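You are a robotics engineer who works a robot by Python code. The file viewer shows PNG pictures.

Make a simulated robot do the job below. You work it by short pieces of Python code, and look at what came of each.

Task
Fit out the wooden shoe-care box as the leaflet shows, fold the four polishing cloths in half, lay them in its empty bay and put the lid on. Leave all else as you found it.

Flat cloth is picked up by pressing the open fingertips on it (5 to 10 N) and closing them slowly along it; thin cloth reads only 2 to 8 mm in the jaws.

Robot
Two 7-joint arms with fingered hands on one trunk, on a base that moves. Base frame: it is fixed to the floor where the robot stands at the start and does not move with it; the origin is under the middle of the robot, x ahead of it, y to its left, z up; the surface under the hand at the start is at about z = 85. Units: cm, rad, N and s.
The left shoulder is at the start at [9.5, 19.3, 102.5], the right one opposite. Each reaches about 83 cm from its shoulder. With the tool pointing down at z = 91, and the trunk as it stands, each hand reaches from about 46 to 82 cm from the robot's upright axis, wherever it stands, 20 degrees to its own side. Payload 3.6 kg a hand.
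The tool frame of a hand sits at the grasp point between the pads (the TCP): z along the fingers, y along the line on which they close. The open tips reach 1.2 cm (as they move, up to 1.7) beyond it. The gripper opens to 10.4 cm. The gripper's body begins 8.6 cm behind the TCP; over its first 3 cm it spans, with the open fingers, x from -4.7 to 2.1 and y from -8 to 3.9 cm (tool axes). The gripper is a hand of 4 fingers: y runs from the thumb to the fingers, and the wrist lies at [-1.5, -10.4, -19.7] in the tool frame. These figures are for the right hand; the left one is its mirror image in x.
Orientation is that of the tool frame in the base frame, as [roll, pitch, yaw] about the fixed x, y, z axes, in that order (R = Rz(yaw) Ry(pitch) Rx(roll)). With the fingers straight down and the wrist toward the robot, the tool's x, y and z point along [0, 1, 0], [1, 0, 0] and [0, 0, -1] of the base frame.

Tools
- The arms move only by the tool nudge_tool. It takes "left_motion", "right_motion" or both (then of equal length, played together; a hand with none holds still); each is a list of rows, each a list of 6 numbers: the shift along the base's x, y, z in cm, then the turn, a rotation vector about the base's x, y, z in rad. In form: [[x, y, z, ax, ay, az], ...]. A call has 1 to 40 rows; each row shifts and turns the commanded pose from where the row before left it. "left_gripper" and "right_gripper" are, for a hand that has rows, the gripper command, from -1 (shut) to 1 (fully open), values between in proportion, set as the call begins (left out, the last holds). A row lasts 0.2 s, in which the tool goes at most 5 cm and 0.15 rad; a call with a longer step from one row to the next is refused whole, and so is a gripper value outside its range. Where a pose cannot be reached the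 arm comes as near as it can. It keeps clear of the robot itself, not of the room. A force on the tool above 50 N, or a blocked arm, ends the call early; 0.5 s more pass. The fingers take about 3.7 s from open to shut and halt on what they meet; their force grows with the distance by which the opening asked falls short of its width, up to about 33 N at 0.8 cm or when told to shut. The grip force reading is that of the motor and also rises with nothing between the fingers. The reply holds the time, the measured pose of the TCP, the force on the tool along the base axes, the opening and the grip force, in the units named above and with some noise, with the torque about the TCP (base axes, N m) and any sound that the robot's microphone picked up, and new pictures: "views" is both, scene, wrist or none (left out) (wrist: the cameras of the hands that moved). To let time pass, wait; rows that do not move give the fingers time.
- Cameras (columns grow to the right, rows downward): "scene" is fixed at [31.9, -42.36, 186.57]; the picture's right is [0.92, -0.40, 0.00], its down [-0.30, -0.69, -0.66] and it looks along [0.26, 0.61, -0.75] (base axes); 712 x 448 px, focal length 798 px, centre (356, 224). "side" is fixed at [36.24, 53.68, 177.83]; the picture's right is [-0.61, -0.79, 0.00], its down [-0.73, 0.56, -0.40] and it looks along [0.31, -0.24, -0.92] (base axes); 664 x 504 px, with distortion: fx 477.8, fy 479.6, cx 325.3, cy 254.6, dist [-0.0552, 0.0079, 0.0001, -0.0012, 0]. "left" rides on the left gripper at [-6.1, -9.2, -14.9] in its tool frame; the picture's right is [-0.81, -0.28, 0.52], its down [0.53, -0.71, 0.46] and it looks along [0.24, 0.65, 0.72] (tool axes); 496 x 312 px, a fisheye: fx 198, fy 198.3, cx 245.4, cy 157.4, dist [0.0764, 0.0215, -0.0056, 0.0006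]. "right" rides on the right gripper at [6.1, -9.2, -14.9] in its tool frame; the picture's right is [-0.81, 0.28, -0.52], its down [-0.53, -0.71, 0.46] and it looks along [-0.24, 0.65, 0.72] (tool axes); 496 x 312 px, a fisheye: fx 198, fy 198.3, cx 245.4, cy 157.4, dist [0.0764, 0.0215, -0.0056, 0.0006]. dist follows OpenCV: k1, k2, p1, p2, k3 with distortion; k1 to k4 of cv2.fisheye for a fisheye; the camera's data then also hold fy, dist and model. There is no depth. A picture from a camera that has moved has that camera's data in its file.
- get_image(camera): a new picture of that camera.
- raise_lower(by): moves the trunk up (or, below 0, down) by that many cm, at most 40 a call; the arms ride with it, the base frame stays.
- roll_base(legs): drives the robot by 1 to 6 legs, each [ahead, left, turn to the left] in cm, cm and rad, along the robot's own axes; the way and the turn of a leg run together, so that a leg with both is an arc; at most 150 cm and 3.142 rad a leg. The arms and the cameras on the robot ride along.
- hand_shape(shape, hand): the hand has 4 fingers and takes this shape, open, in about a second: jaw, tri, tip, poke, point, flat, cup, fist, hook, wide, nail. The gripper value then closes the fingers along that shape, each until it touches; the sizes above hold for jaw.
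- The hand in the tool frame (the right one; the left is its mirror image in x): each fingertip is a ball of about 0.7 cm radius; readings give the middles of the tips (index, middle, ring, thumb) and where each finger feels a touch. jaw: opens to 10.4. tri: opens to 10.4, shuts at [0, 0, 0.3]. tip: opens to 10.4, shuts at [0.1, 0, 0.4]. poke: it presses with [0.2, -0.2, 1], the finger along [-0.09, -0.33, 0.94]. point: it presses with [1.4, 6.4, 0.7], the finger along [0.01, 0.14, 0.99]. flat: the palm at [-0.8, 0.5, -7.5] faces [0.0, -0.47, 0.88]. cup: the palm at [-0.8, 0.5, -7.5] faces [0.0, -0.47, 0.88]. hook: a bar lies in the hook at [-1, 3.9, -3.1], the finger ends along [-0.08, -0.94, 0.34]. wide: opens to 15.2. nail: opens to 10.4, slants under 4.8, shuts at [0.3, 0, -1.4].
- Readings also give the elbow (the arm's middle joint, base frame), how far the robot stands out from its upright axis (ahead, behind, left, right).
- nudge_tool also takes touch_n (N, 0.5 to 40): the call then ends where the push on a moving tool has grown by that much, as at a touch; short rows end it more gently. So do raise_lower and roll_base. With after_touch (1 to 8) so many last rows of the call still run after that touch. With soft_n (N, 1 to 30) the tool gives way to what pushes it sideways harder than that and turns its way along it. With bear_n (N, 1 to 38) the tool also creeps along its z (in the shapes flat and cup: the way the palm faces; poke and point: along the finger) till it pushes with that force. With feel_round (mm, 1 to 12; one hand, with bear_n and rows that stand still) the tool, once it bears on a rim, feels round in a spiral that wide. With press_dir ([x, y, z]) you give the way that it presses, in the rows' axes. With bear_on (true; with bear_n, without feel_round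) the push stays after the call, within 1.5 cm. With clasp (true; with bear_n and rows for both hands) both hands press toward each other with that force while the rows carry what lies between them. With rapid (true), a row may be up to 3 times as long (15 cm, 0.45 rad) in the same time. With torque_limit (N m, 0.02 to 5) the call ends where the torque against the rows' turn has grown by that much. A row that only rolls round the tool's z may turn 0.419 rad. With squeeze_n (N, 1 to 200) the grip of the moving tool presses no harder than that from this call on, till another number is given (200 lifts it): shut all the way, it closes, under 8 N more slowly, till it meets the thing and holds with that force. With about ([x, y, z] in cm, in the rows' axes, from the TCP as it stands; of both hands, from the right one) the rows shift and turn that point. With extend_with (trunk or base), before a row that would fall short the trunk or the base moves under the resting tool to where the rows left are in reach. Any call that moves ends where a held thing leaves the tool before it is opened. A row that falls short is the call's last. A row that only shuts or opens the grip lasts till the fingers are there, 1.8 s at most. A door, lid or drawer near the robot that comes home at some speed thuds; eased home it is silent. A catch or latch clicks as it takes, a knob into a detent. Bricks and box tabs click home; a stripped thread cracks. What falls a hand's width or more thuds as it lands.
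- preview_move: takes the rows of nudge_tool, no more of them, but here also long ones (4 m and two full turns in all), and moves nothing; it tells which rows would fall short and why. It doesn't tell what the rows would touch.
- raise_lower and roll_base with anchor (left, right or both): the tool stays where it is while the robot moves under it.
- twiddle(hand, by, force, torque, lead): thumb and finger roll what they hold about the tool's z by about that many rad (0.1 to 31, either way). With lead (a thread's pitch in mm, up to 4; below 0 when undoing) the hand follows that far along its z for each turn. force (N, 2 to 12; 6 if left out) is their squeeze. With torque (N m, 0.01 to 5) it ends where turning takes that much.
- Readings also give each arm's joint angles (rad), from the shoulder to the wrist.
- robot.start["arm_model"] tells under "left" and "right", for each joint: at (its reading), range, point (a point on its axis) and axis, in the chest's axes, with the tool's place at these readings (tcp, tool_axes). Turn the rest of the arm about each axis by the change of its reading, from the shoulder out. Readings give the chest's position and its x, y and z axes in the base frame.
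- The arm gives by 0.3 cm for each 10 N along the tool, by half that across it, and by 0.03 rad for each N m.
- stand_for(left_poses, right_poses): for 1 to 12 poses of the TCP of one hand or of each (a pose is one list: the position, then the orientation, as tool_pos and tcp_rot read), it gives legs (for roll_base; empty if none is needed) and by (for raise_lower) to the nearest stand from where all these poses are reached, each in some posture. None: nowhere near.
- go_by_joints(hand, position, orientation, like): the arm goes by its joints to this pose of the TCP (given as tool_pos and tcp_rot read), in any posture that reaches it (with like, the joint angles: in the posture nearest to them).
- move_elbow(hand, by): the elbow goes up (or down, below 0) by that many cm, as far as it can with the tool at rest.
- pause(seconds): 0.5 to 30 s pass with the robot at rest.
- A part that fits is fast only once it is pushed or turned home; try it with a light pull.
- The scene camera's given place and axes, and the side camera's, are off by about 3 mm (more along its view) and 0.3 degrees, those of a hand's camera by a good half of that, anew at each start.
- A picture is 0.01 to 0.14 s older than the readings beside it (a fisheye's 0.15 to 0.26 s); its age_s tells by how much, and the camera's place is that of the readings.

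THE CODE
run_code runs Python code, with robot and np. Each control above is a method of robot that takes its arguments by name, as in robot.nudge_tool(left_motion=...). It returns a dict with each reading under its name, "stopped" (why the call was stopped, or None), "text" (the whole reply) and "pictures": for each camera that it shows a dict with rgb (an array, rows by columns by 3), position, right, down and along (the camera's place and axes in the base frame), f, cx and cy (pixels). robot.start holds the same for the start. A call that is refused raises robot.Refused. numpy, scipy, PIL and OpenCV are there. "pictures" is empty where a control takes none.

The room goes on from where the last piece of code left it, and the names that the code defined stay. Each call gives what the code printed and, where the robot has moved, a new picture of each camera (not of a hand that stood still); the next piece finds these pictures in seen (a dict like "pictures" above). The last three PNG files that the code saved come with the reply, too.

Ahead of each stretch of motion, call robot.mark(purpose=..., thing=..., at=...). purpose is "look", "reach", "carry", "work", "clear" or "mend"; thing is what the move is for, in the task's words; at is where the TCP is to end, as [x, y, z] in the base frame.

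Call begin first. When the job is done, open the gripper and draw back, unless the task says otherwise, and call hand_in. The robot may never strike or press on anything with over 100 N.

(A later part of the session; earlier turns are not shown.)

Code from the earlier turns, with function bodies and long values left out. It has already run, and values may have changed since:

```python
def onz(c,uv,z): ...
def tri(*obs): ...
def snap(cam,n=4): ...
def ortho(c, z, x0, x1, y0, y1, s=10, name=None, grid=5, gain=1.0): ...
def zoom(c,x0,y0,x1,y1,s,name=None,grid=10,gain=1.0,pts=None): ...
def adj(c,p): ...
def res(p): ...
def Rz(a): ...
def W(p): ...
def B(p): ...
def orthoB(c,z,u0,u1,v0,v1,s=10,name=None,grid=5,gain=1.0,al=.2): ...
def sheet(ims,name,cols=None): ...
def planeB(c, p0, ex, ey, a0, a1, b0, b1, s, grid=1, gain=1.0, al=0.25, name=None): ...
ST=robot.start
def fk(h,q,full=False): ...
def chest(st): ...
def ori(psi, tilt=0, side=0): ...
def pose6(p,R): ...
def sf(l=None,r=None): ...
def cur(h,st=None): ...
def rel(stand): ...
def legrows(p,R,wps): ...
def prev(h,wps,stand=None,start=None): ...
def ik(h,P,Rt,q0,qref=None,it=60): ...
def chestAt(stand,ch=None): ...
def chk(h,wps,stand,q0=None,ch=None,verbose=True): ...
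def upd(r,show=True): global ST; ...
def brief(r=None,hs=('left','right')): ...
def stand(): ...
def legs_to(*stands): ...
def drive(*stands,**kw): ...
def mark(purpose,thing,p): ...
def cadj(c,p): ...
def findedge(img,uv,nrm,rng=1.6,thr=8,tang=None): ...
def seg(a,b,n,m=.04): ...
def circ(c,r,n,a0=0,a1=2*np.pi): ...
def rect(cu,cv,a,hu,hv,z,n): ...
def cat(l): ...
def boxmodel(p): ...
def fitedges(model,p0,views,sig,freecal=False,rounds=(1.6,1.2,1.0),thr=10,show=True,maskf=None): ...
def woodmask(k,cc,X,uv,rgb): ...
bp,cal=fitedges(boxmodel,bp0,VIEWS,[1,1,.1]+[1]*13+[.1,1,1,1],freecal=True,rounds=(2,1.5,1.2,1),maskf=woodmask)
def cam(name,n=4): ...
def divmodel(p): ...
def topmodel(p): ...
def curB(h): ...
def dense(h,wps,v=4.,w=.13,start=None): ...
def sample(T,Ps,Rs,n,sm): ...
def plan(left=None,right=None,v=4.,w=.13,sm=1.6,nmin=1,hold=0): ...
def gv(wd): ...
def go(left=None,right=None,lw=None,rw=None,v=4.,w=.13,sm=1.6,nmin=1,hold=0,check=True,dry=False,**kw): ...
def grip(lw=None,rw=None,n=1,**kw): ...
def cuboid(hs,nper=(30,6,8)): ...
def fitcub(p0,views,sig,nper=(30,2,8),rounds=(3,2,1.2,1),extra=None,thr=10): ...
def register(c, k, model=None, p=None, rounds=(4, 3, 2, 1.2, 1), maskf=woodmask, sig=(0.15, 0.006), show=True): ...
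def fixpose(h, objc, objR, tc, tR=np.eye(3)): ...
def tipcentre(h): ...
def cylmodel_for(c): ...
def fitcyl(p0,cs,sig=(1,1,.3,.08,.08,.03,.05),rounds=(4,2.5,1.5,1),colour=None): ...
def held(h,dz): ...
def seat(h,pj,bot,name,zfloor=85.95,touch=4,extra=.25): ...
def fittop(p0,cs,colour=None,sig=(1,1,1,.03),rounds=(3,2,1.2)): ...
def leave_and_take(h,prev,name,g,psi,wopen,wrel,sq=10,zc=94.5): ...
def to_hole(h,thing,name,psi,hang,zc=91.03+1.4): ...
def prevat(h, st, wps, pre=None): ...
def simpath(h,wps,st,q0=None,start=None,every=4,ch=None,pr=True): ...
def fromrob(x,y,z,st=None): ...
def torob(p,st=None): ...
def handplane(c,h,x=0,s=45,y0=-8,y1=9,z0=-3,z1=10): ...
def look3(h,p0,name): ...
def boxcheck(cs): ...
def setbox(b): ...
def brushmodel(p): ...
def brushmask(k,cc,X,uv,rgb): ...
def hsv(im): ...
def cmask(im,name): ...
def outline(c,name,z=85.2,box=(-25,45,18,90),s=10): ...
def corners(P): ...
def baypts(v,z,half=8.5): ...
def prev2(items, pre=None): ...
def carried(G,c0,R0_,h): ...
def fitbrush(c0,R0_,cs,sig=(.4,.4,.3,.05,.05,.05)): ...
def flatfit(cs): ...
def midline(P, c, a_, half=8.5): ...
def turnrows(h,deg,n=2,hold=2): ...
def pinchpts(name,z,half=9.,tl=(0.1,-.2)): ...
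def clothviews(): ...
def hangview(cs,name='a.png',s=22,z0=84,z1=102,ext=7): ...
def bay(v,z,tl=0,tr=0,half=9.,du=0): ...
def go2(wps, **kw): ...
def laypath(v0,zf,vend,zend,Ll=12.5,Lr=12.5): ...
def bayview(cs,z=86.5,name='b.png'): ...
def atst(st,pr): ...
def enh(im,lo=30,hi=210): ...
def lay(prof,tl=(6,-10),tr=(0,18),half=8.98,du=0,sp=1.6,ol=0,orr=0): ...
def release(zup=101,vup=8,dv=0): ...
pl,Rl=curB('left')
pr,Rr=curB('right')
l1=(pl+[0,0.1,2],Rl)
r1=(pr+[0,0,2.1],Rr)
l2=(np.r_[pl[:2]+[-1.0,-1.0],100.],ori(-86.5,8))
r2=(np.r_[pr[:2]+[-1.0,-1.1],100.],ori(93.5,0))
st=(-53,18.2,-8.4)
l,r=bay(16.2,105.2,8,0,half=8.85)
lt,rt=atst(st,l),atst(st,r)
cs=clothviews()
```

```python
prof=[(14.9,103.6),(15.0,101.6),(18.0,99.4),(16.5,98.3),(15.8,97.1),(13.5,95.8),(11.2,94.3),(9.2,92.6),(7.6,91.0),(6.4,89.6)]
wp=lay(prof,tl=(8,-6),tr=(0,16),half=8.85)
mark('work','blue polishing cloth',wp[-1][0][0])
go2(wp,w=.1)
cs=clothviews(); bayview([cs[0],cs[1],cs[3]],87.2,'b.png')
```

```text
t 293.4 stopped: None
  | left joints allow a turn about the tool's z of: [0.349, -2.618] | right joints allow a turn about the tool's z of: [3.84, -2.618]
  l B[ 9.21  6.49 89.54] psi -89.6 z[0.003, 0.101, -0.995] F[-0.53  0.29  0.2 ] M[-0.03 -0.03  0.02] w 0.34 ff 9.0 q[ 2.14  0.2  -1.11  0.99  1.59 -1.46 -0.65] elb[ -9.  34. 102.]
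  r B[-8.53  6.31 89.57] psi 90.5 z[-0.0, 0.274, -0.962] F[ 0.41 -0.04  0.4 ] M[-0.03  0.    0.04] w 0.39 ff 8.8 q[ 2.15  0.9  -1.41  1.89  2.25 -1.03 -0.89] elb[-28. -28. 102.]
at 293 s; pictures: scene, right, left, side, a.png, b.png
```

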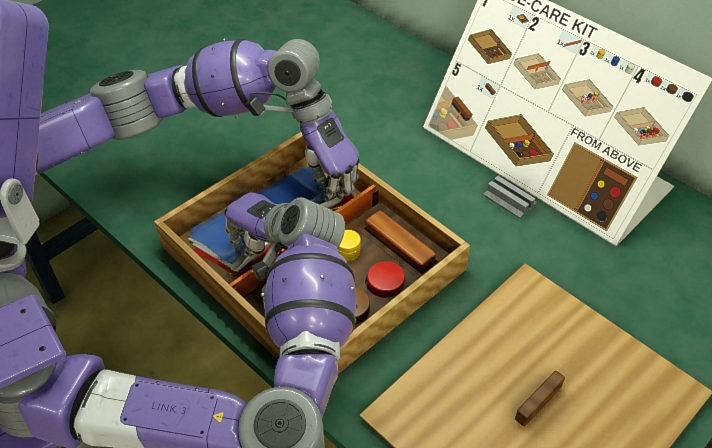

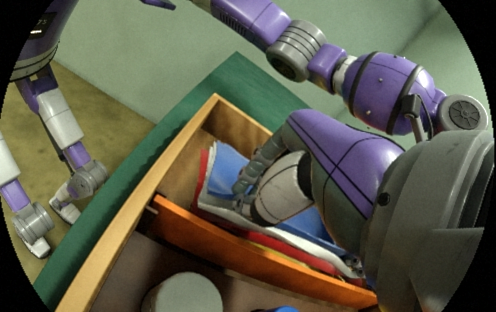

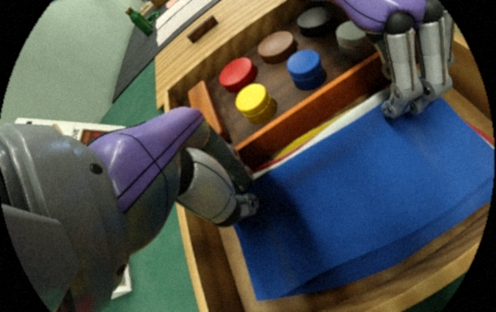

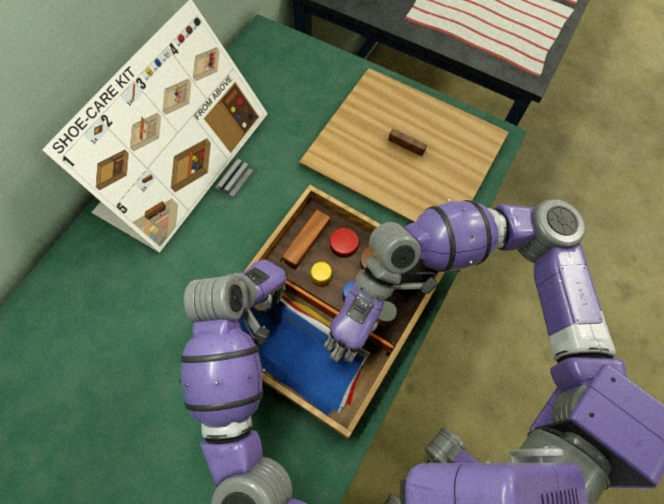

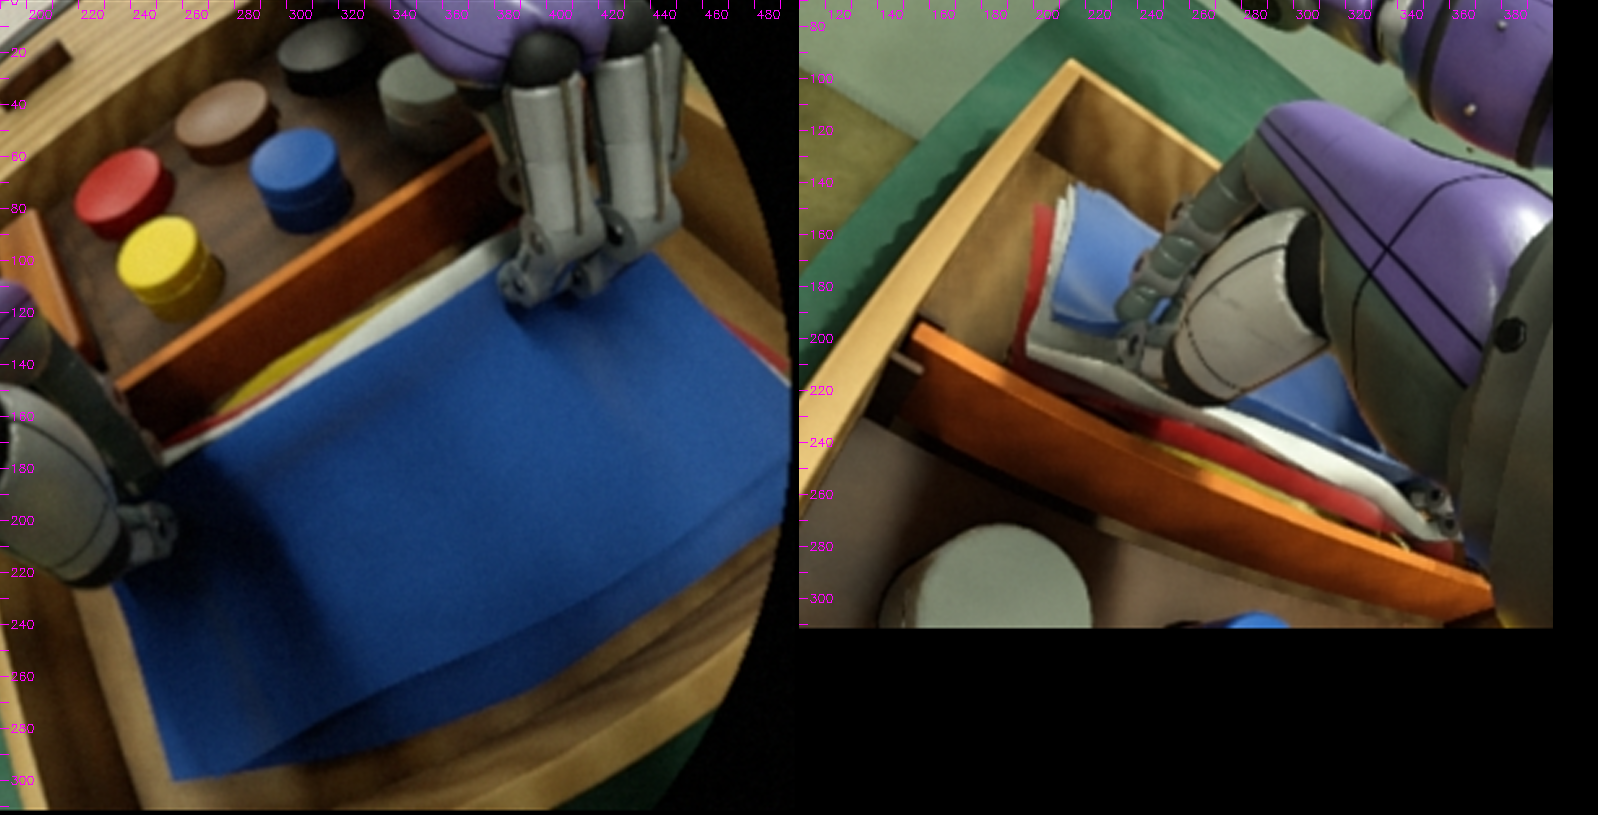

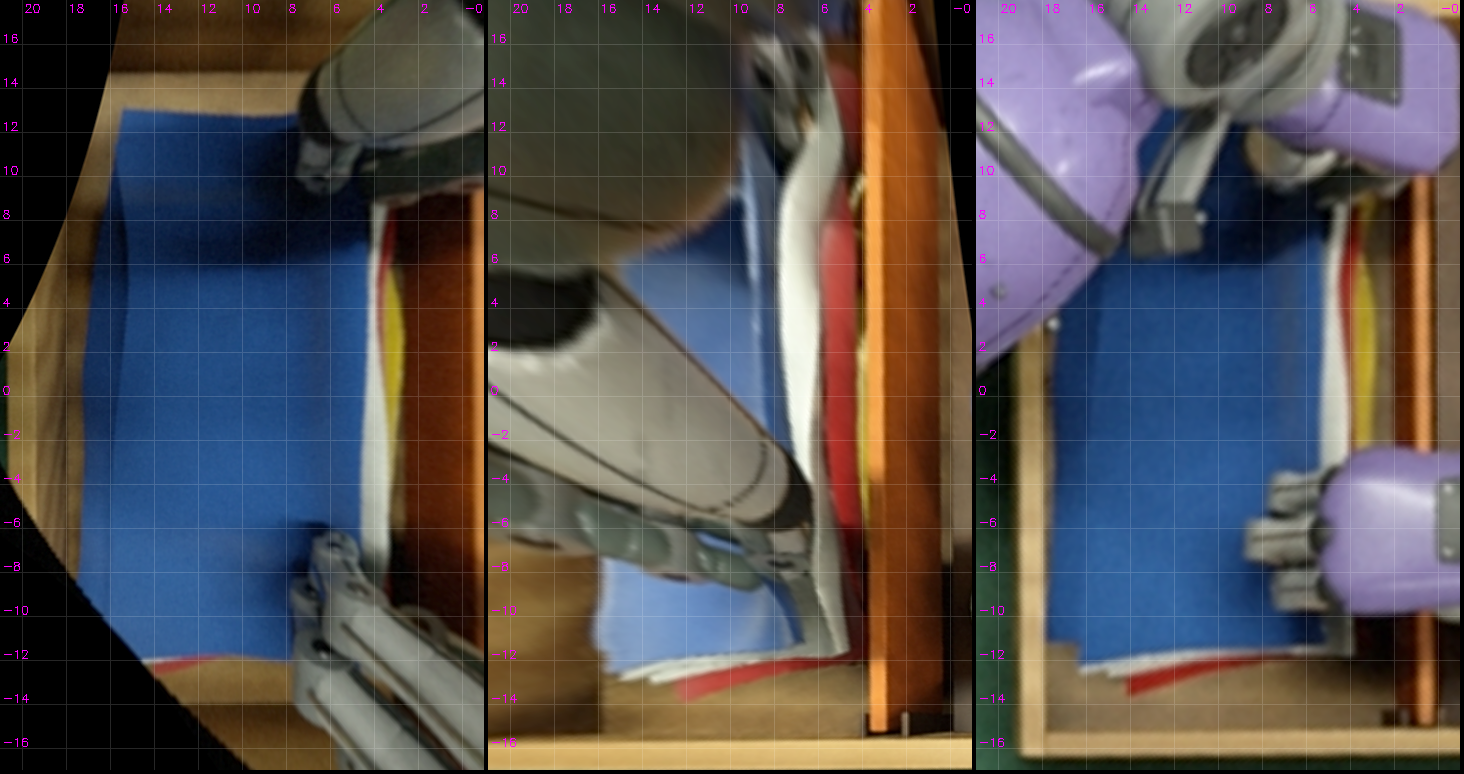

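```python
print(bp)
sc,sd=cam('scene',10),cam('side',10)
sheet([zoom(sc,500,355,580,435,9,gain=1.5),zoom(sd,375,115,440,170,11,gain=1.5),zoom(sc,350,385,430,448,9,gain=1.3),zoom(sd,420,200,480,250,11,gain=1.3)],'c.png',2)
```

```text
[  0.41   0.24   0.01  91.03  16.55  19.05   1.02  86.95 -10.83   7.42  -4.24 -12.84   2.12   3.     5.86 -42.04   0.04  85.99  19.08  16.56]
at 293 s; pictures: c.png
```

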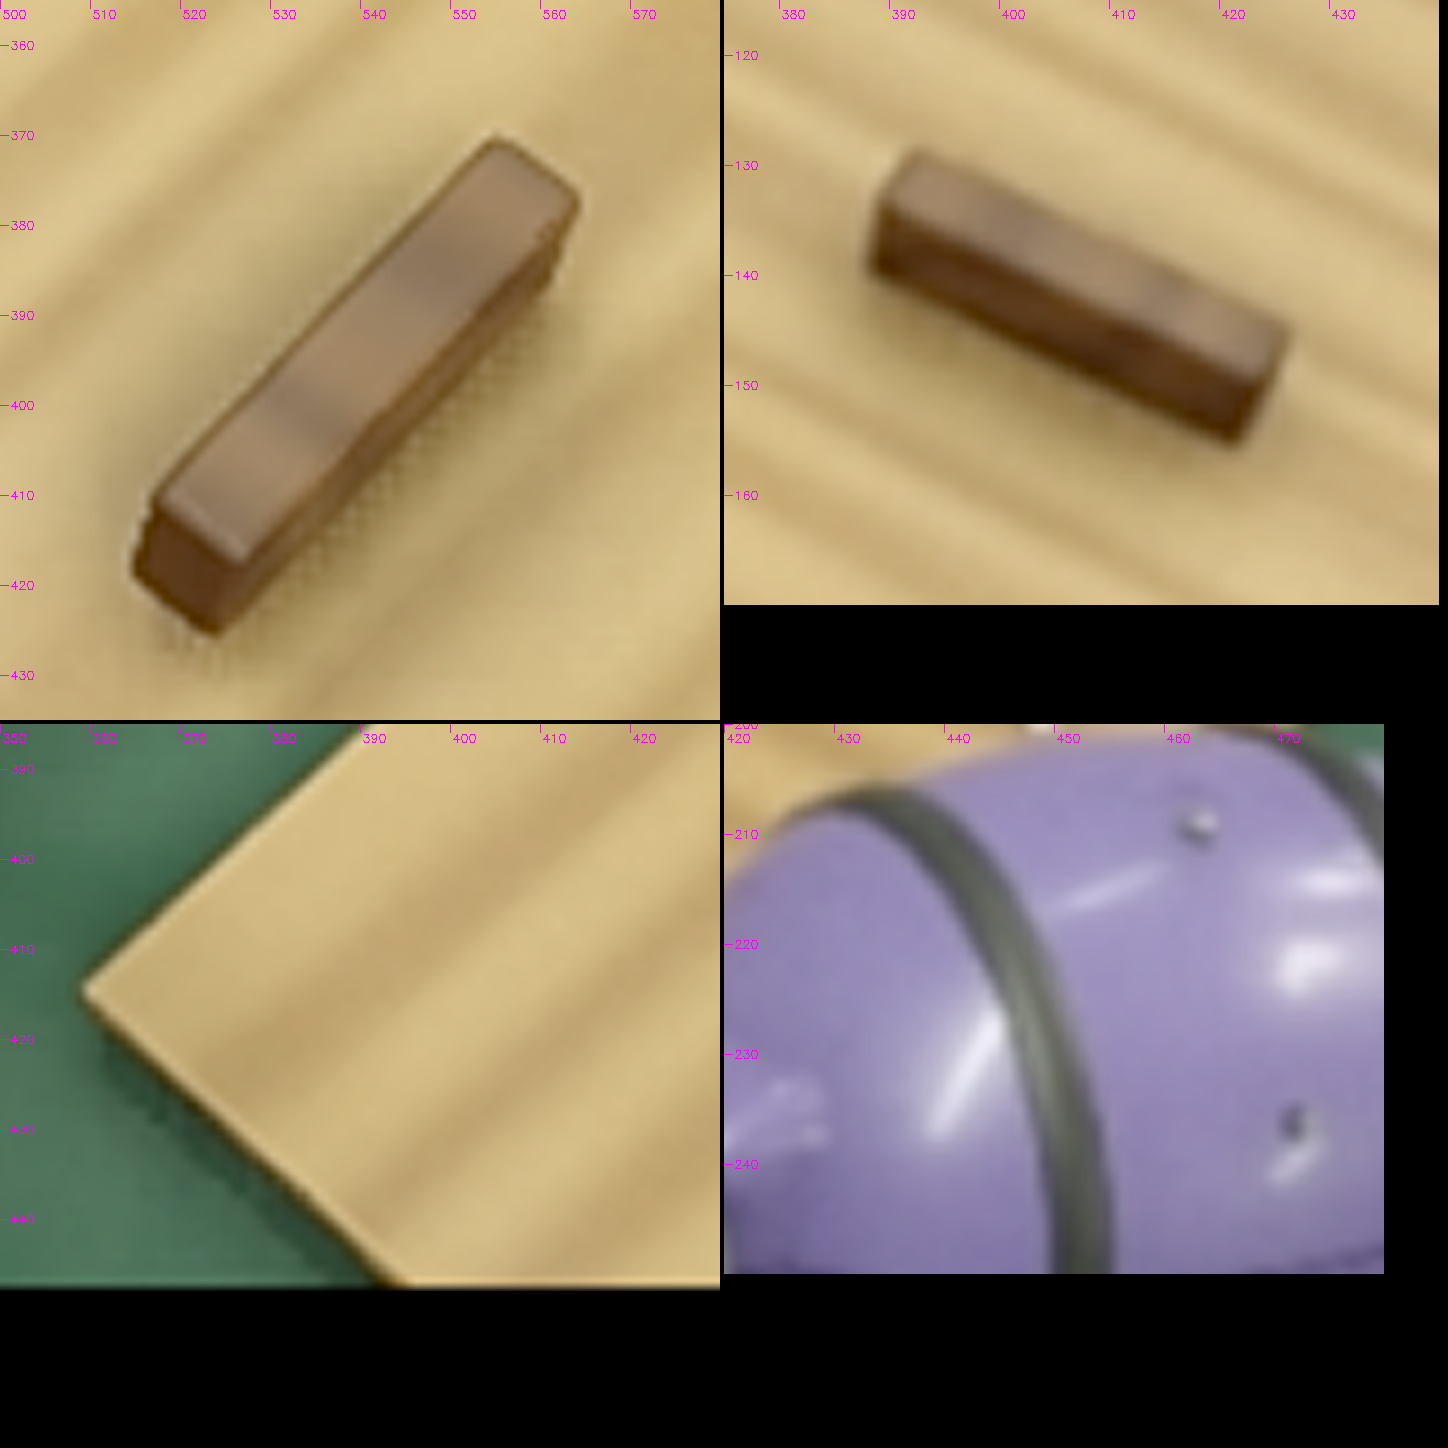

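```python
H=[]
for nm,a,b in [('far left top',(554.8,369.8),(388.3,133.2)),('far right top',(565,377),(392,128)),('near left top',(516.7,410.3),(423.2,150.3)),('near right top',(526.7,418),(426.8,144.6)),('near left bot',(514.2,418.7),(421.5,156.2))]:
    X,e=tri((sc,a),(sd,b)); H.append(B(X)); print(nm,B(X).round(2),e)
H=np.array(H); print(H[:4].mean(0))
hp,_=fitcub(np.array([5.86,-42.04,87.1,0,0,.036,4,.8,1.1]),[(None,sc),(None,sd)],[.5,.5,.5,1e-4,1e-4,.03,.3,.2,.3],nper=(20,4,4),rounds=(2,1.2,1)); print(hp)
a_=np.degrees(bp[16])
for st in [(-48,-12,0),(-50,-10,-8),(-47,-8,-8),(-46,-10,-4)]:
    g=(np.array([5.86,-42.04,87.4]),ori(90+a_)); g2=(g[0]+[0,0,8.5],g[1]); m=(np.array([3,-21,96]),ori(45)); e=(np.array([.4,.24,96]),ori(.5)); e2=(np.array([.4,.24,92.8]),ori(.5))
    print(st); prevat('right',st,[g2,g,g2,m,e,e2]); chk('right',[g2,g,g2,m,e,e2],st)
```

```text
far left top [ 10.32 -41.01  88.55] [array([ 0.1, -0.1]), array([0.1, 0.1])]
far right top [ 10.35 -42.71  88.63] [array([-0.,  0.]), array([0., 0.])]
near left top [  1.45 -41.35  88.47] [array([-0.1,  0.1]), array([-0., -0.])]
near right top [  1.46 -43.05  88.63] [array([-0.,  0.]), array([0., 0.])]
near left bot [  1.42 -41.38  86.16] [array([-0.1,  0.1]), array([-0., -0.])]
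[  5.9  -42.03  88.57]
fit [(None, 80, 0.19), (None, 81, 0.1)]
[  5.85 -42.03  87.47  -0.     0.     0.04   4.43   0.85   1.3 ]
(-48, -12, 0)
(-48, -12, 0) right hand would fall short: row 5, 6 (row 5: the arm would meet the other arm; short by 6.1 cm and 0.209 rad; the last pose is in reach with the trunk moved by -10.0 cm; with extend_with the robot looks for a place from which the rows are in reach)
[  5.86 -42.04  95.9 ] q [ 2.37  0.99 -1.38  1.21  2.18 -1.73 -1.22] err 0.0 elbow [-19. -56. 106.]
[  5.86 -42.04  87.4 ] q [ 2.21  1.05 -1.42  1.31  2.16 -1.56 -1.31] err 0.0 elbow [-21. -57. 103.]
[  5.86 -42.04  95.9 ] q [ 2.37  0.99 -1.38  1.21  2.18 -1.73 -1.22] err 0.0 elbow [-19. -56. 106.]
[  3 -21  96] q [ 2.54  0.89 -1.54  1.98  1.66 -1.14  0.37] err 0.0 elbow [-18. -54. 110.]
[ 0.4   0.24 96.  ] q [ 2.7   0.06 -1.63  1.73  1.41 -1.52  1.67] err 0.0 elbow [-11. -30. 117.]
[ 0.4   0.24 92.8 ] q [ 2.66  0.06 -1.68  1.77  1.35 -1.49  1.72] err 0.0 elbow [-10. -30. 116.]
(-50, -10, -8)
(-50, -10, -8) right hand would fall short: row 5, 6 (row 5: the arm would meet the other arm; short by 13.5 cm and 0.489 rad; the last pose is in reach with the trunk moved by -15.0 cm; with extend_with the robot looks for a place from which the rows are in reach)
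[  5.86 -42.04  95.9 ] q [ 2.39  0.66 -1.42  0.83  2.17 -1.8  -1.4 ] err 0.0 elbow [-20. -51. 108.]
[  5.86 -42.04  87.4 ] q [ 2.23  0.72 -1.44  0.96  2.15 -1.64 -1.45] err 0.0 elbow [-21. -52. 104.]
[  5.86 -42.04  95.9 ] q [ 2.39  0.66 -1.42  0.83  2.17 -1.8  -1.39] err 0.0 elbow [-20. -51. 108.]
[  3 -21  96] q [ 2.56  0.69 -1.61  1.78  1.75 -1.06  0.2 ] err 0.0 elbow [-22. -51. 111.]
[ 0.4   0.24 96.  ] q [ 2.78 -0.06 -1.71  1.59  1.48 -1.35  1.54] err 0.0 elbow [-17. -29. 119.]
[ 0.4   0.24 92.8 ] q [ 2.73 -0.07 -1.76  1.63  1.43 -1.31  1.61] err 0.0 elbow [-16. -29. 118.]
(-47, -8, -8)
(-47, -8, -8) right hand would fall short: row 5, 6 (row 5: the arm would meet the other arm; short by 8.2 cm and 0.297 rad; the last pose is in reach with the trunk moved by -10.0 cm; with extend_with the robot looks for a place from which the rows are in reach)
[  5.86 -42.04  95.9 ] q [ 2.38  0.79 -1.4   1.    2.18 -1.79 -1.35] err 0.0 elbow [-20. -52. 107.]
[  5.86 -42.04  87.4 ] q [ 2.22  0.85 -1.43  1.11  2.15 -1.63 -1.42] err 0.0 elbow [-21. -53. 103.]
[  5.86 -42.04  95.9 ] q [ 2.38  0.79 -1.4   1.    2.18 -1.79 -1.35] err 0.0 elbow [-20. -52. 107.]
[  3 -21  96] q [ 2.55  0.8  -1.57  1.91  1.74 -1.09  0.23] err 0.0 elbow [-21. -52. 110.]
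[ 0.4   0.24 96.  ] q [ 2.76  0.02 -1.65  1.76  1.45 -1.42  1.63] err 0.0 elbow [-14. -30. 119.]
[ 0.4   0.24 92.8 ] q [ 2.72  0.01 -1.7   1.8   1.39 -1.38  1.69] err 0.0 elbow [-13. -30. 118.]
(-46, -10, -4)
(-46, -10, -4) right hand would fall short: row 5, 6 (row 5: the arm would meet the other arm; short by 5.5 cm and 0.192 rad; the last pose is in reach with the trunk moved by -10.0 cm; with extend_with the robot looks for a place from which the rows are in reach)
[  5.86 -42.04  95.9 ] q [ 2.37  0.95 -1.38  1.21  2.19 -1.74 -1.25] err 0.0 elbow [-20. -55. 106.]
[  5.86 -42.04  87.4 ] q [ 2.21  1.01 -1.42  1.3   2.16 -1.58 -1.33] err 0.0 elbow [-21. -56. 103.]
[  5.86 -42.04  95.9 ] q [ 2.37  0.95 -1.38  1.21  2.19 -1.74 -1.24] err 0.0 elbow [-20. -55. 106.]
[  3 -21  96] q [ 2.55  0.87 -1.54  2.01  1.69 -1.12  0.34] err 0.0 elbow [-19. -53. 110.]
[ 0.4   0.24 96.  ] q [ 2.74  0.04 -1.62  1.79  1.43 -1.49  1.69] err 0.0 elbow [-11. -30. 118.]
[ 0.4   0.24 92.8 ] q [ 2.69  0.03 -1.67  1.83  1.38 -1.46  1.75] err 0.0 elbow [-10. -30. 117.]
at 293 s; pictures: scene, side
```

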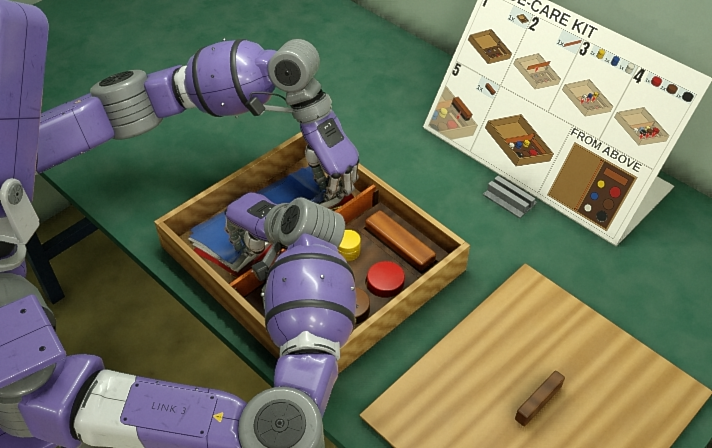

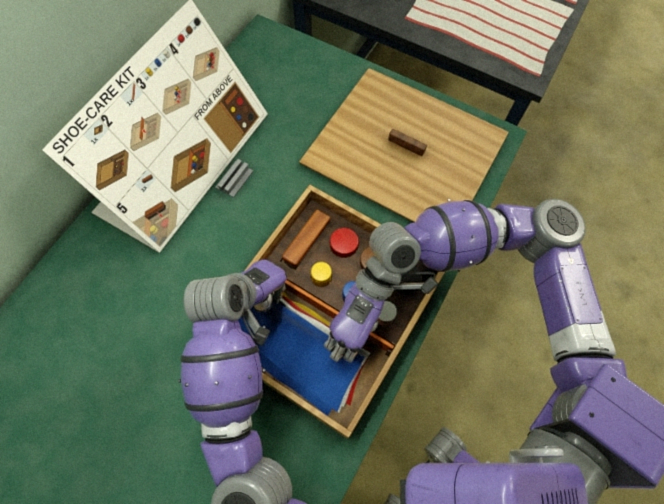

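```python
S2=(-47,-16,3)
a_=np.degrees(bp[16]); HC=np.array([5.86,-42.03])
g=(np.r_[HC,87.4],ori(90+a_)); g2=(g[0]+[0,0,8.5],ori(80)); m=(np.array([3,-21,96]),ori(45)); e=(np.array([.4,.24,96]),ori(.5)); e2=(np.array([.4,.24,92.8]),ori(.5))
park=(np.array([-8,35,99.]),ori(-65,15))
prev2([(S2,park,x) for x in (g2,g,g2,m,e,e2)]); chk('right',[g2,g,g2,m,e,e2],S2); chk('left',[park],S2)
pl,Rl=curB('left'); pr,Rr=curB('right')
pk=atst(S2,park); pg=atst(S2,(np.r_[HC,98.5],ori(90+a_,6))); print(pk[0],pg[0])
L=[(pl+[0,0.15,0.3],Rl,.1),(pl+[0,-.5,3.5],Rl,1.2),(np.array([8,12,100.]),ori(-88,4),3.5),pk+(4.5,)]
Rr_=[(pr+[0,0,0.3],Rr,.1),(pr+[0,-.5,3.5],Rr,1.2),(np.array([-8,2,98.5]),ori(88,8),3.0),pg+(3,)]
go(left=L,right=Rr_,dry=True,w=.1)
```

```text
every row is in reach
[  5.86 -42.03  95.9 ] q [ 2.39  1.15 -1.39  1.51  2.15 -1.52 -0.89] err 0.0 elbow [-20. -61. 106.]
[  5.86 -42.03  87.4 ] q [ 2.22  1.14 -1.44  1.49  2.16 -1.47 -1.19] err 0.0 elbow [-20. -61. 103.]
[  5.86 -42.03  95.9 ] q [ 2.39  1.15 -1.4   1.51  2.15 -1.52 -0.89] err 0.0 elbow [-20. -61. 106.]
[  3 -21  96] q [ 2.56  0.87 -1.54  2.05  1.6  -1.16  0.52] err 0.0 elbow [-15. -56. 110.]
[ 0.4   0.24 96.  ] q [ 2.7  -0.   -1.62  1.67  1.41 -1.56  1.71] err 0.0 elbow [ -9. -30. 117.]
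[ 0.4   0.24 92.8 ] q [ 2.65 -0.01 -1.67  1.71  1.36 -1.53  1.77] err 0.0 elbow [ -9. -30. 116.]
[-8. 35. 99.] q [ 1.8   1.46 -0.59  1.12  2.24 -1.9  -1.2 ] err 0.0 elbow [-35.  35. 103.]
[-4.44 59.9  99.  ] [ -5.95 -18.36  98.5 ]
PREVIEW 22 rows: every row is in reach
at 293 s; pictures: scene, side
```

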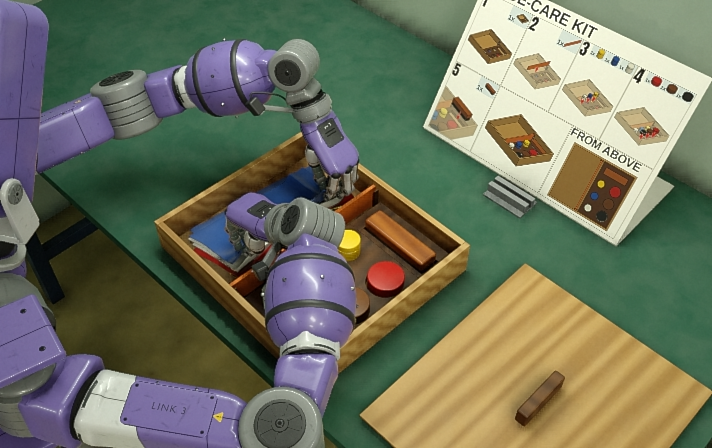

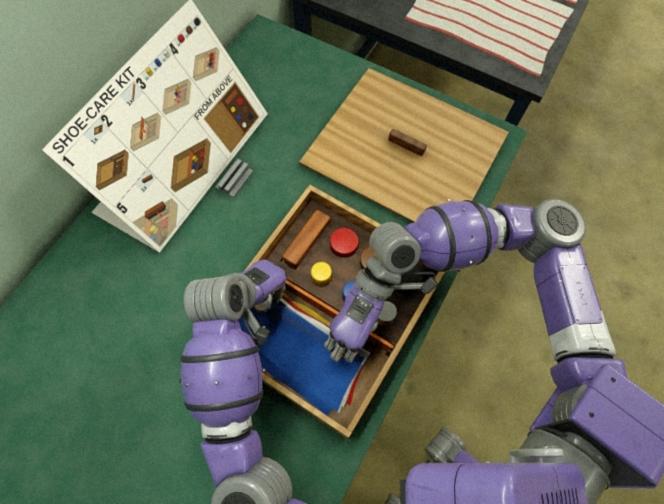

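```python
for pk_ in [(np.array([-8,32,98.]),ori(-30,25)),(np.array([-12,31,98.]),ori(-30,25)),(np.array([-6,31,97.]),ori(-45,30)),(np.array([-4,31,96.]),ori(-40,35))]:
    chk('left',[pk_],S2); prev2([(S2,pk_,x) for x in (g2,g,e,e2)])
```

```text
[-8. 32. 98.] q [ 1.84  2.   -1.08  1.77  2.6  -0.95 -1.01] err 0.0 elbow [-50.  33. 108.]
   every row is in reach
[-12.  31.  98.] q [ 1.93  2.12 -1.16  1.87  2.62 -0.97 -1.02] err 0.0 elbow [-53.  31. 107.]
   every row is in reach
[-6. 31. 97.] q [ 1.64  1.86 -0.98  1.56  2.83 -1.15 -1.34] err 0.0 elbow [-45.  34. 107.]
   every row is in reach
[-4. 31. 96.] q [ 1.83  1.84 -1.19  1.59  2.86 -1.01 -1.36] err 0.0 elbow [-45.  34. 106.]
   every row is in reach
at 293 s; pictures: scene, side
```

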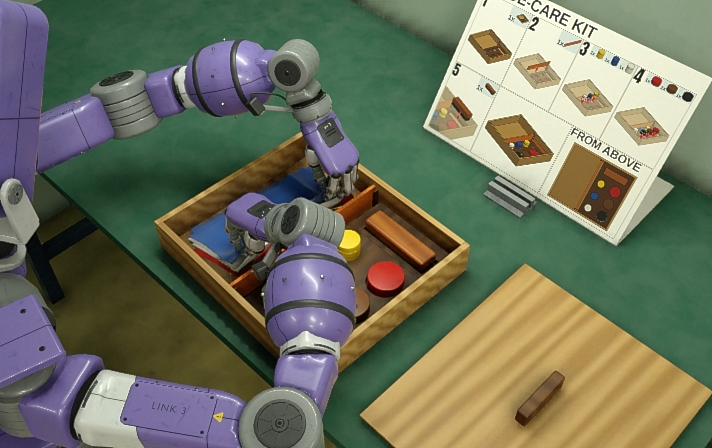

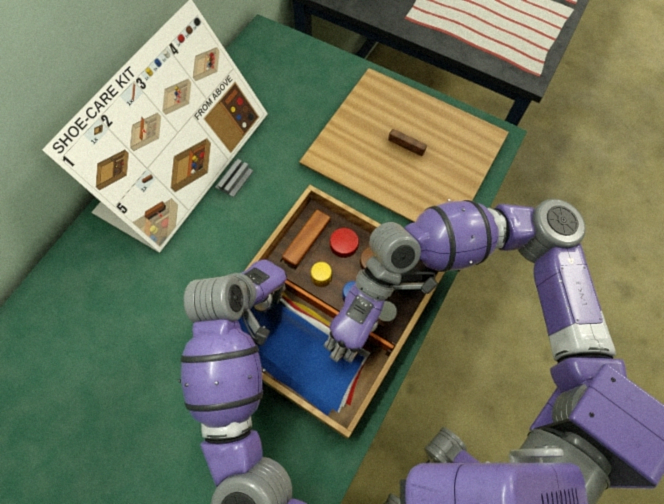

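```python
park=(np.array([-2,31,98.]),ori(-48,22)); o=chk('left',[park],S2)
pk=atst(S2,park)
L=[(pl+[0,0.15,0.3],Rl,.1),(pl+[0,-.5,3.5],Rl,1.2),(np.array([8,12,100.]),ori(-88,6),3.5),pk+(4.5,)]
chk('left',[x[:2] for x in L[2:]],stand())
assert o[0][0][5]>-1.65
mark('clear','blue polishing cloth',pk[0])
go(left=L,right=Rr_,w=.1,lw=2.4,rw=2.3)
cs=[cam('left',4),cam('right',4),cam('scene',6),cam('side',6)]
sheet([orthoB(c,87.2,-18,19,-20,21,20,grid=2,al=.12,gain=1.2) for c in cs[2:]],'b.png',2)
```

```text
[-2. 31. 98.] q [ 1.59  1.6  -0.65  1.4   2.43 -1.34 -1.05] err 0.0 elbow [-38.  35. 104.]
[  8.  12. 100.] q [ 2.2   0.4  -0.94  1.16  1.74 -1.52 -0.59] err 0.0 elbow [-10.  41. 104.]
[ 0.66 54.8  98.  ] q [ 1.51  1.6  -0.57  1.4   2.43 -1.34 -1.05] err 0.0 elbow [-34.  66. 104.]
t 298.6 stopped: None
  | left joints allow a turn about the tool's z of: [0.698, -4.363] | right joints allow a turn about the tool's z of: [3.665, -0.698]
  l B[ 0.64 54.84 98.09] psi -59.4 z[0.191, -0.319, -0.928] F[-0.16  0.16 -0.2 ] M[-0.04 -0.04  0.  ] w 2.26 ff 0.1 q[ 1.51  1.61 -0.6   1.41  2.44 -1.33 -1.07] elb[-34.  66. 105.]
  r B[ -5.88 -18.37  98.53] psi 80.9 z[0.015, 0.107, -0.994] F[-0.19  0.07  0.3 ] M[-0.03 -0.01  0.  ] w 2.08 ff 0.2 q[ 2.38  1.08 -1.36  1.33  2.29 -1.67 -1.12] elb[-33. -31. 106.]
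at 299 s; pictures: scene, right, left, side, b.png
```

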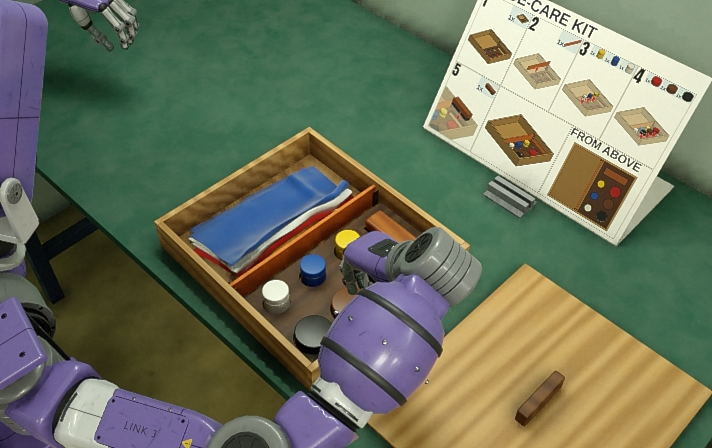

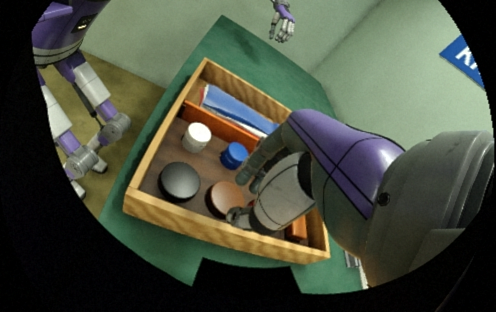

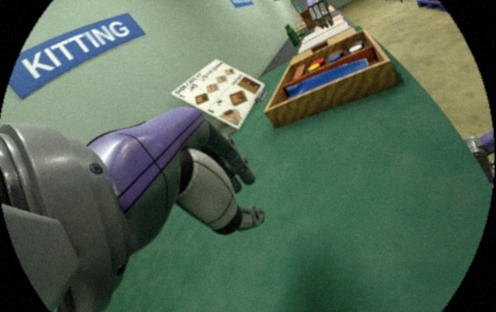

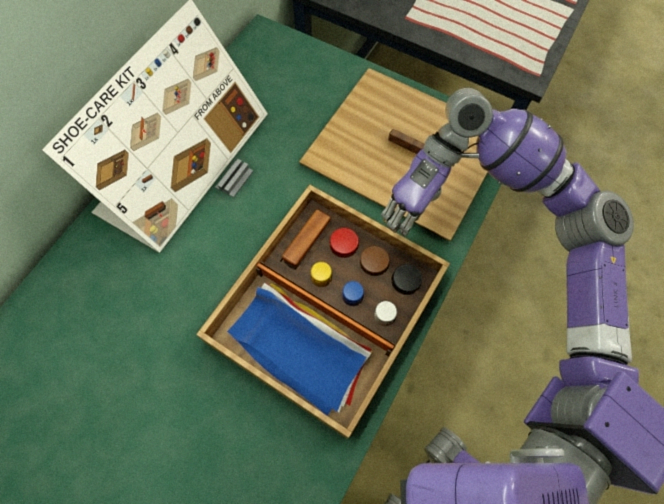

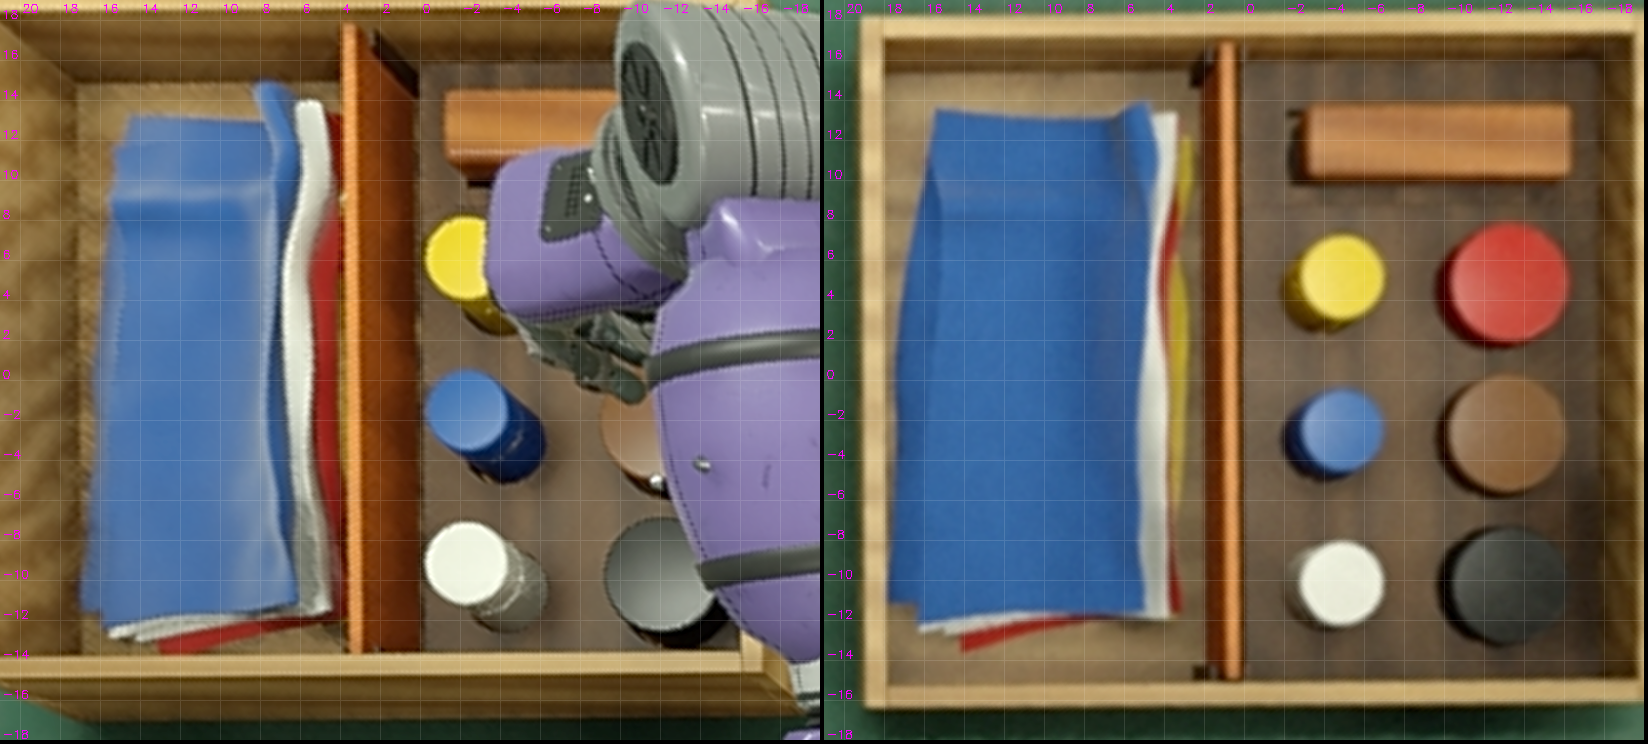

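```python
b=boxcheck([cs[3],cs[2]])
g=(np.r_[HC+[-0.15,0],87.6],ori(90+a_))
mark('reach','lid',g[0])
drive(S2)
go(right=[(g[0]+[0,0,4],g[1],2.5),g+(1.2,)],rw=4.6)
cr,cl,sc,sd=cam('right',4),cam('left',4),cam('scene',6),cam('side',6)
sheet([zoom(cr,170,130,330,280,4.5,gain=1.3),zoom(sc,470,330,620,448,5,gain=1.3)],'a.png',2)
p,R=cur('right'); print(B(p+np.array(ST['right_fingertips'])@R.T).round(2).tolist())
b=boxcheck([sd,sc])
```

```text
fit [(None, 323, 0.1), (None, 228, 0.1)]
box moved [0.41 0.25] 0.44 lid [  5.85 -42.03] 2.06
t 301.9 stopped: None
  l B[-2.13 31.53 98.12] psi -48.2 z[0.247, -0.273, -0.93] F[-0.6   0.11 -0.1 ] M[-0.02 -0.08  0.04] w 2.26 ff 0.0 q[ 1.51  1.61 -0.59  1.41  2.44 -1.33 -1.06] elb[-38.  36. 104.]
  r B[  5.8  -41.44  98.52] psi 92.1 z[-0.006, 0.108, -0.994] F[-0.04 -0.41  0.4 ] M[ 0.01 -0.01  0.01] w 2.08 ff 0.1 q[ 2.38  1.08 -1.36  1.33  2.29 -1.66 -1.12] elb[-19. -59. 106.]
  stand [-47.4  -15.37   2.87] chest [26.09, 8.64, 104.08] [58.0, 29.0, 66.0, 54.0]
t 304.0 stopped: None
  | right joints allow a turn about the tool's z of: [4.014, -1.92]
  r B[  5.65 -41.94  87.65] psi 92.2 z[-0.003, 0.0, -1.0] F[0.04 0.41 0.8 ] M[-0.12 -0.01  0.03] w 4.37 ff 0.0 q[ 2.21  1.14 -1.44  1.48  2.17 -1.48 -1.21] elb[-20. -60. 104.]
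[[5.01, -39.03, 87.2], [6.61, -39.02, 87.26], [8.16, -38.71, 87.63], [5.84, -45.06, 87.43]]
fit [(None, 334, 0.1), (None, 272, 0.1)]
box moved [0.41 0.25] 0.45 lid [  5.86 -42.04] 2.08
at 304 s; pictures: scene, right, left, side, a.png
```

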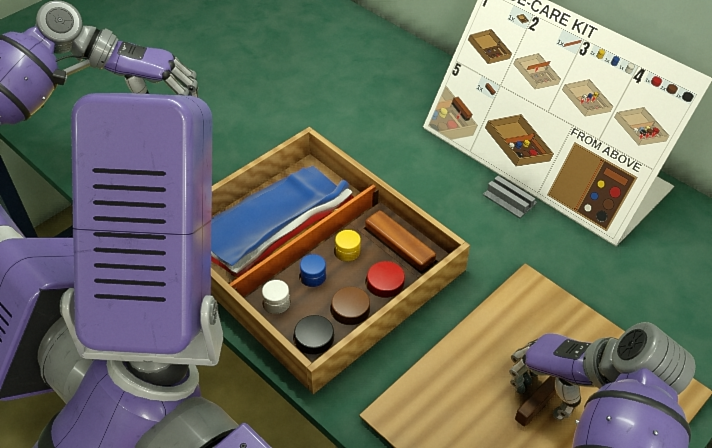

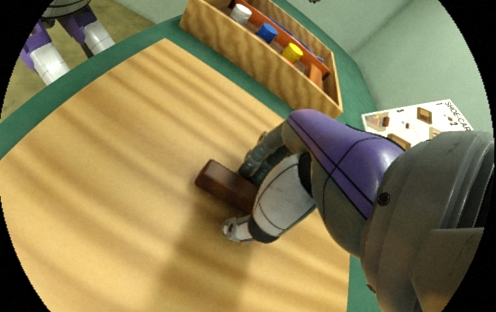

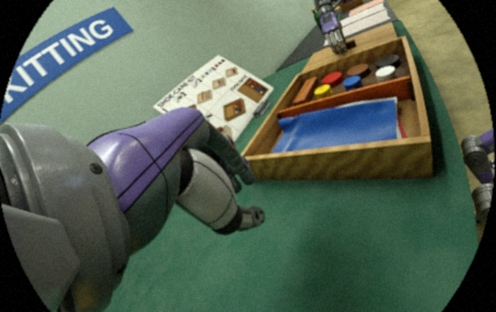

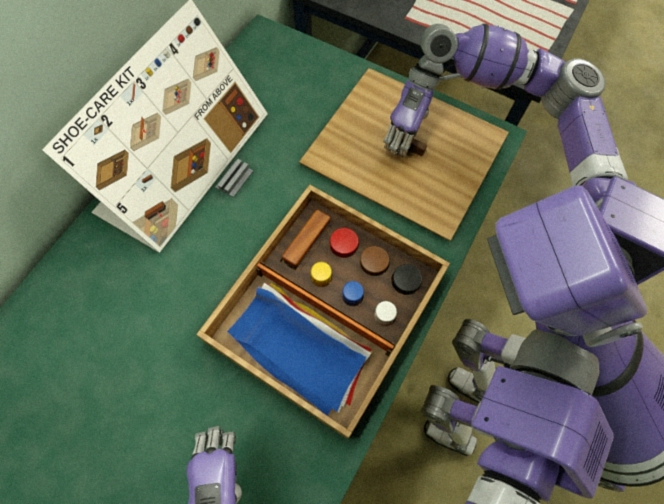

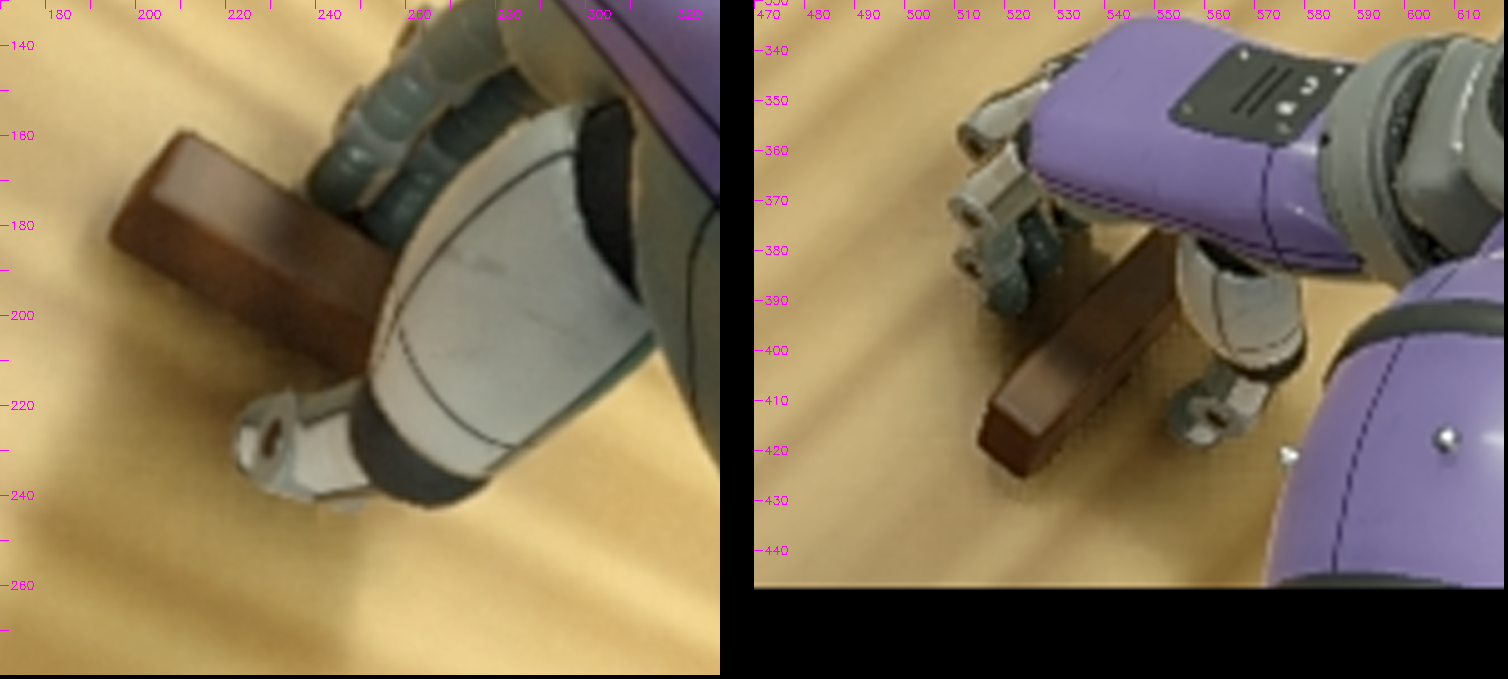

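```python
r_=grip(rw=0,n=3,squeeze_n=26)
print(ST['right_fingertips'],ST.get('right_touch'))
sc,sd,cr=cam('scene',4),cam('side',4),cam('right',4)
b0=boxcheck([sd,sc]); G=curB('right'); cr0=cr
assert 1.2<ST['right_grip_width']<2.3
mark('carry','lid',G[0]+[0,0,8.5])
go(right=[(G[0]+[0,0,1.2],G[1],.5),(G[0]+[0,1,8.5],G[1],1.8)],hold=2)
print(ST['right_fingertips'],ST['right_mean force'])
sc,sd,cr,cl=cam('scene',4),cam('side',4),cam('right',4),cam('left',4)
```

```text
t 306.1 stopped: None
  | left_mean force: [-0.46, 0.31, -0.14] | right_mean force: [-0.37, 1.12, 0.87] | right_touch: [[0.93, 0.84, 0.34], [-0.98, 0.82, 0.37], [-2.66, 0.79, 0.02], [0.09, -1.06, 0.3]] | right joints allow a turn about the tool's z of: [4.014, -1.92]
  r B[  5.67 -41.95  87.63] psi 92.2 z[-0.003, 0.001, -1.0] F[-0.02  0.54  0.6 ] M[-0.08 -0.02 -0.01] w 1.07 ff 25.8 q[ 2.21  1.14 -1.44  1.48  2.17 -1.48 -1.21] elb[-20. -60. 104.]
[[0.83, 1.18, 0.4], [-1.0, 1.32, 0.29], [-2.71, 1.33, 0.11], [0.12, -1.37, 0.29]] [[0.93, 0.84, 0.34], [-0.98, 0.82, 0.37], [-2.66, 0.79, 0.02], [0.09, -1.06, 0.3]]
fit [(None, 333, 0.1), (None, 270, 0.1)]
box moved [0.41 0.25] 0.45 lid [  5.74 -42.17] 2.13
Traceback (most recent call last):
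  File "code136", line 5, in <module>
    assert 1.2<ST['right_grip_width']<2.3
           ^^^^^^^^^^^^^^^^^^^^^^^^^^^^^^
AssertionError
at 306 s; pictures: scene, right, side
```

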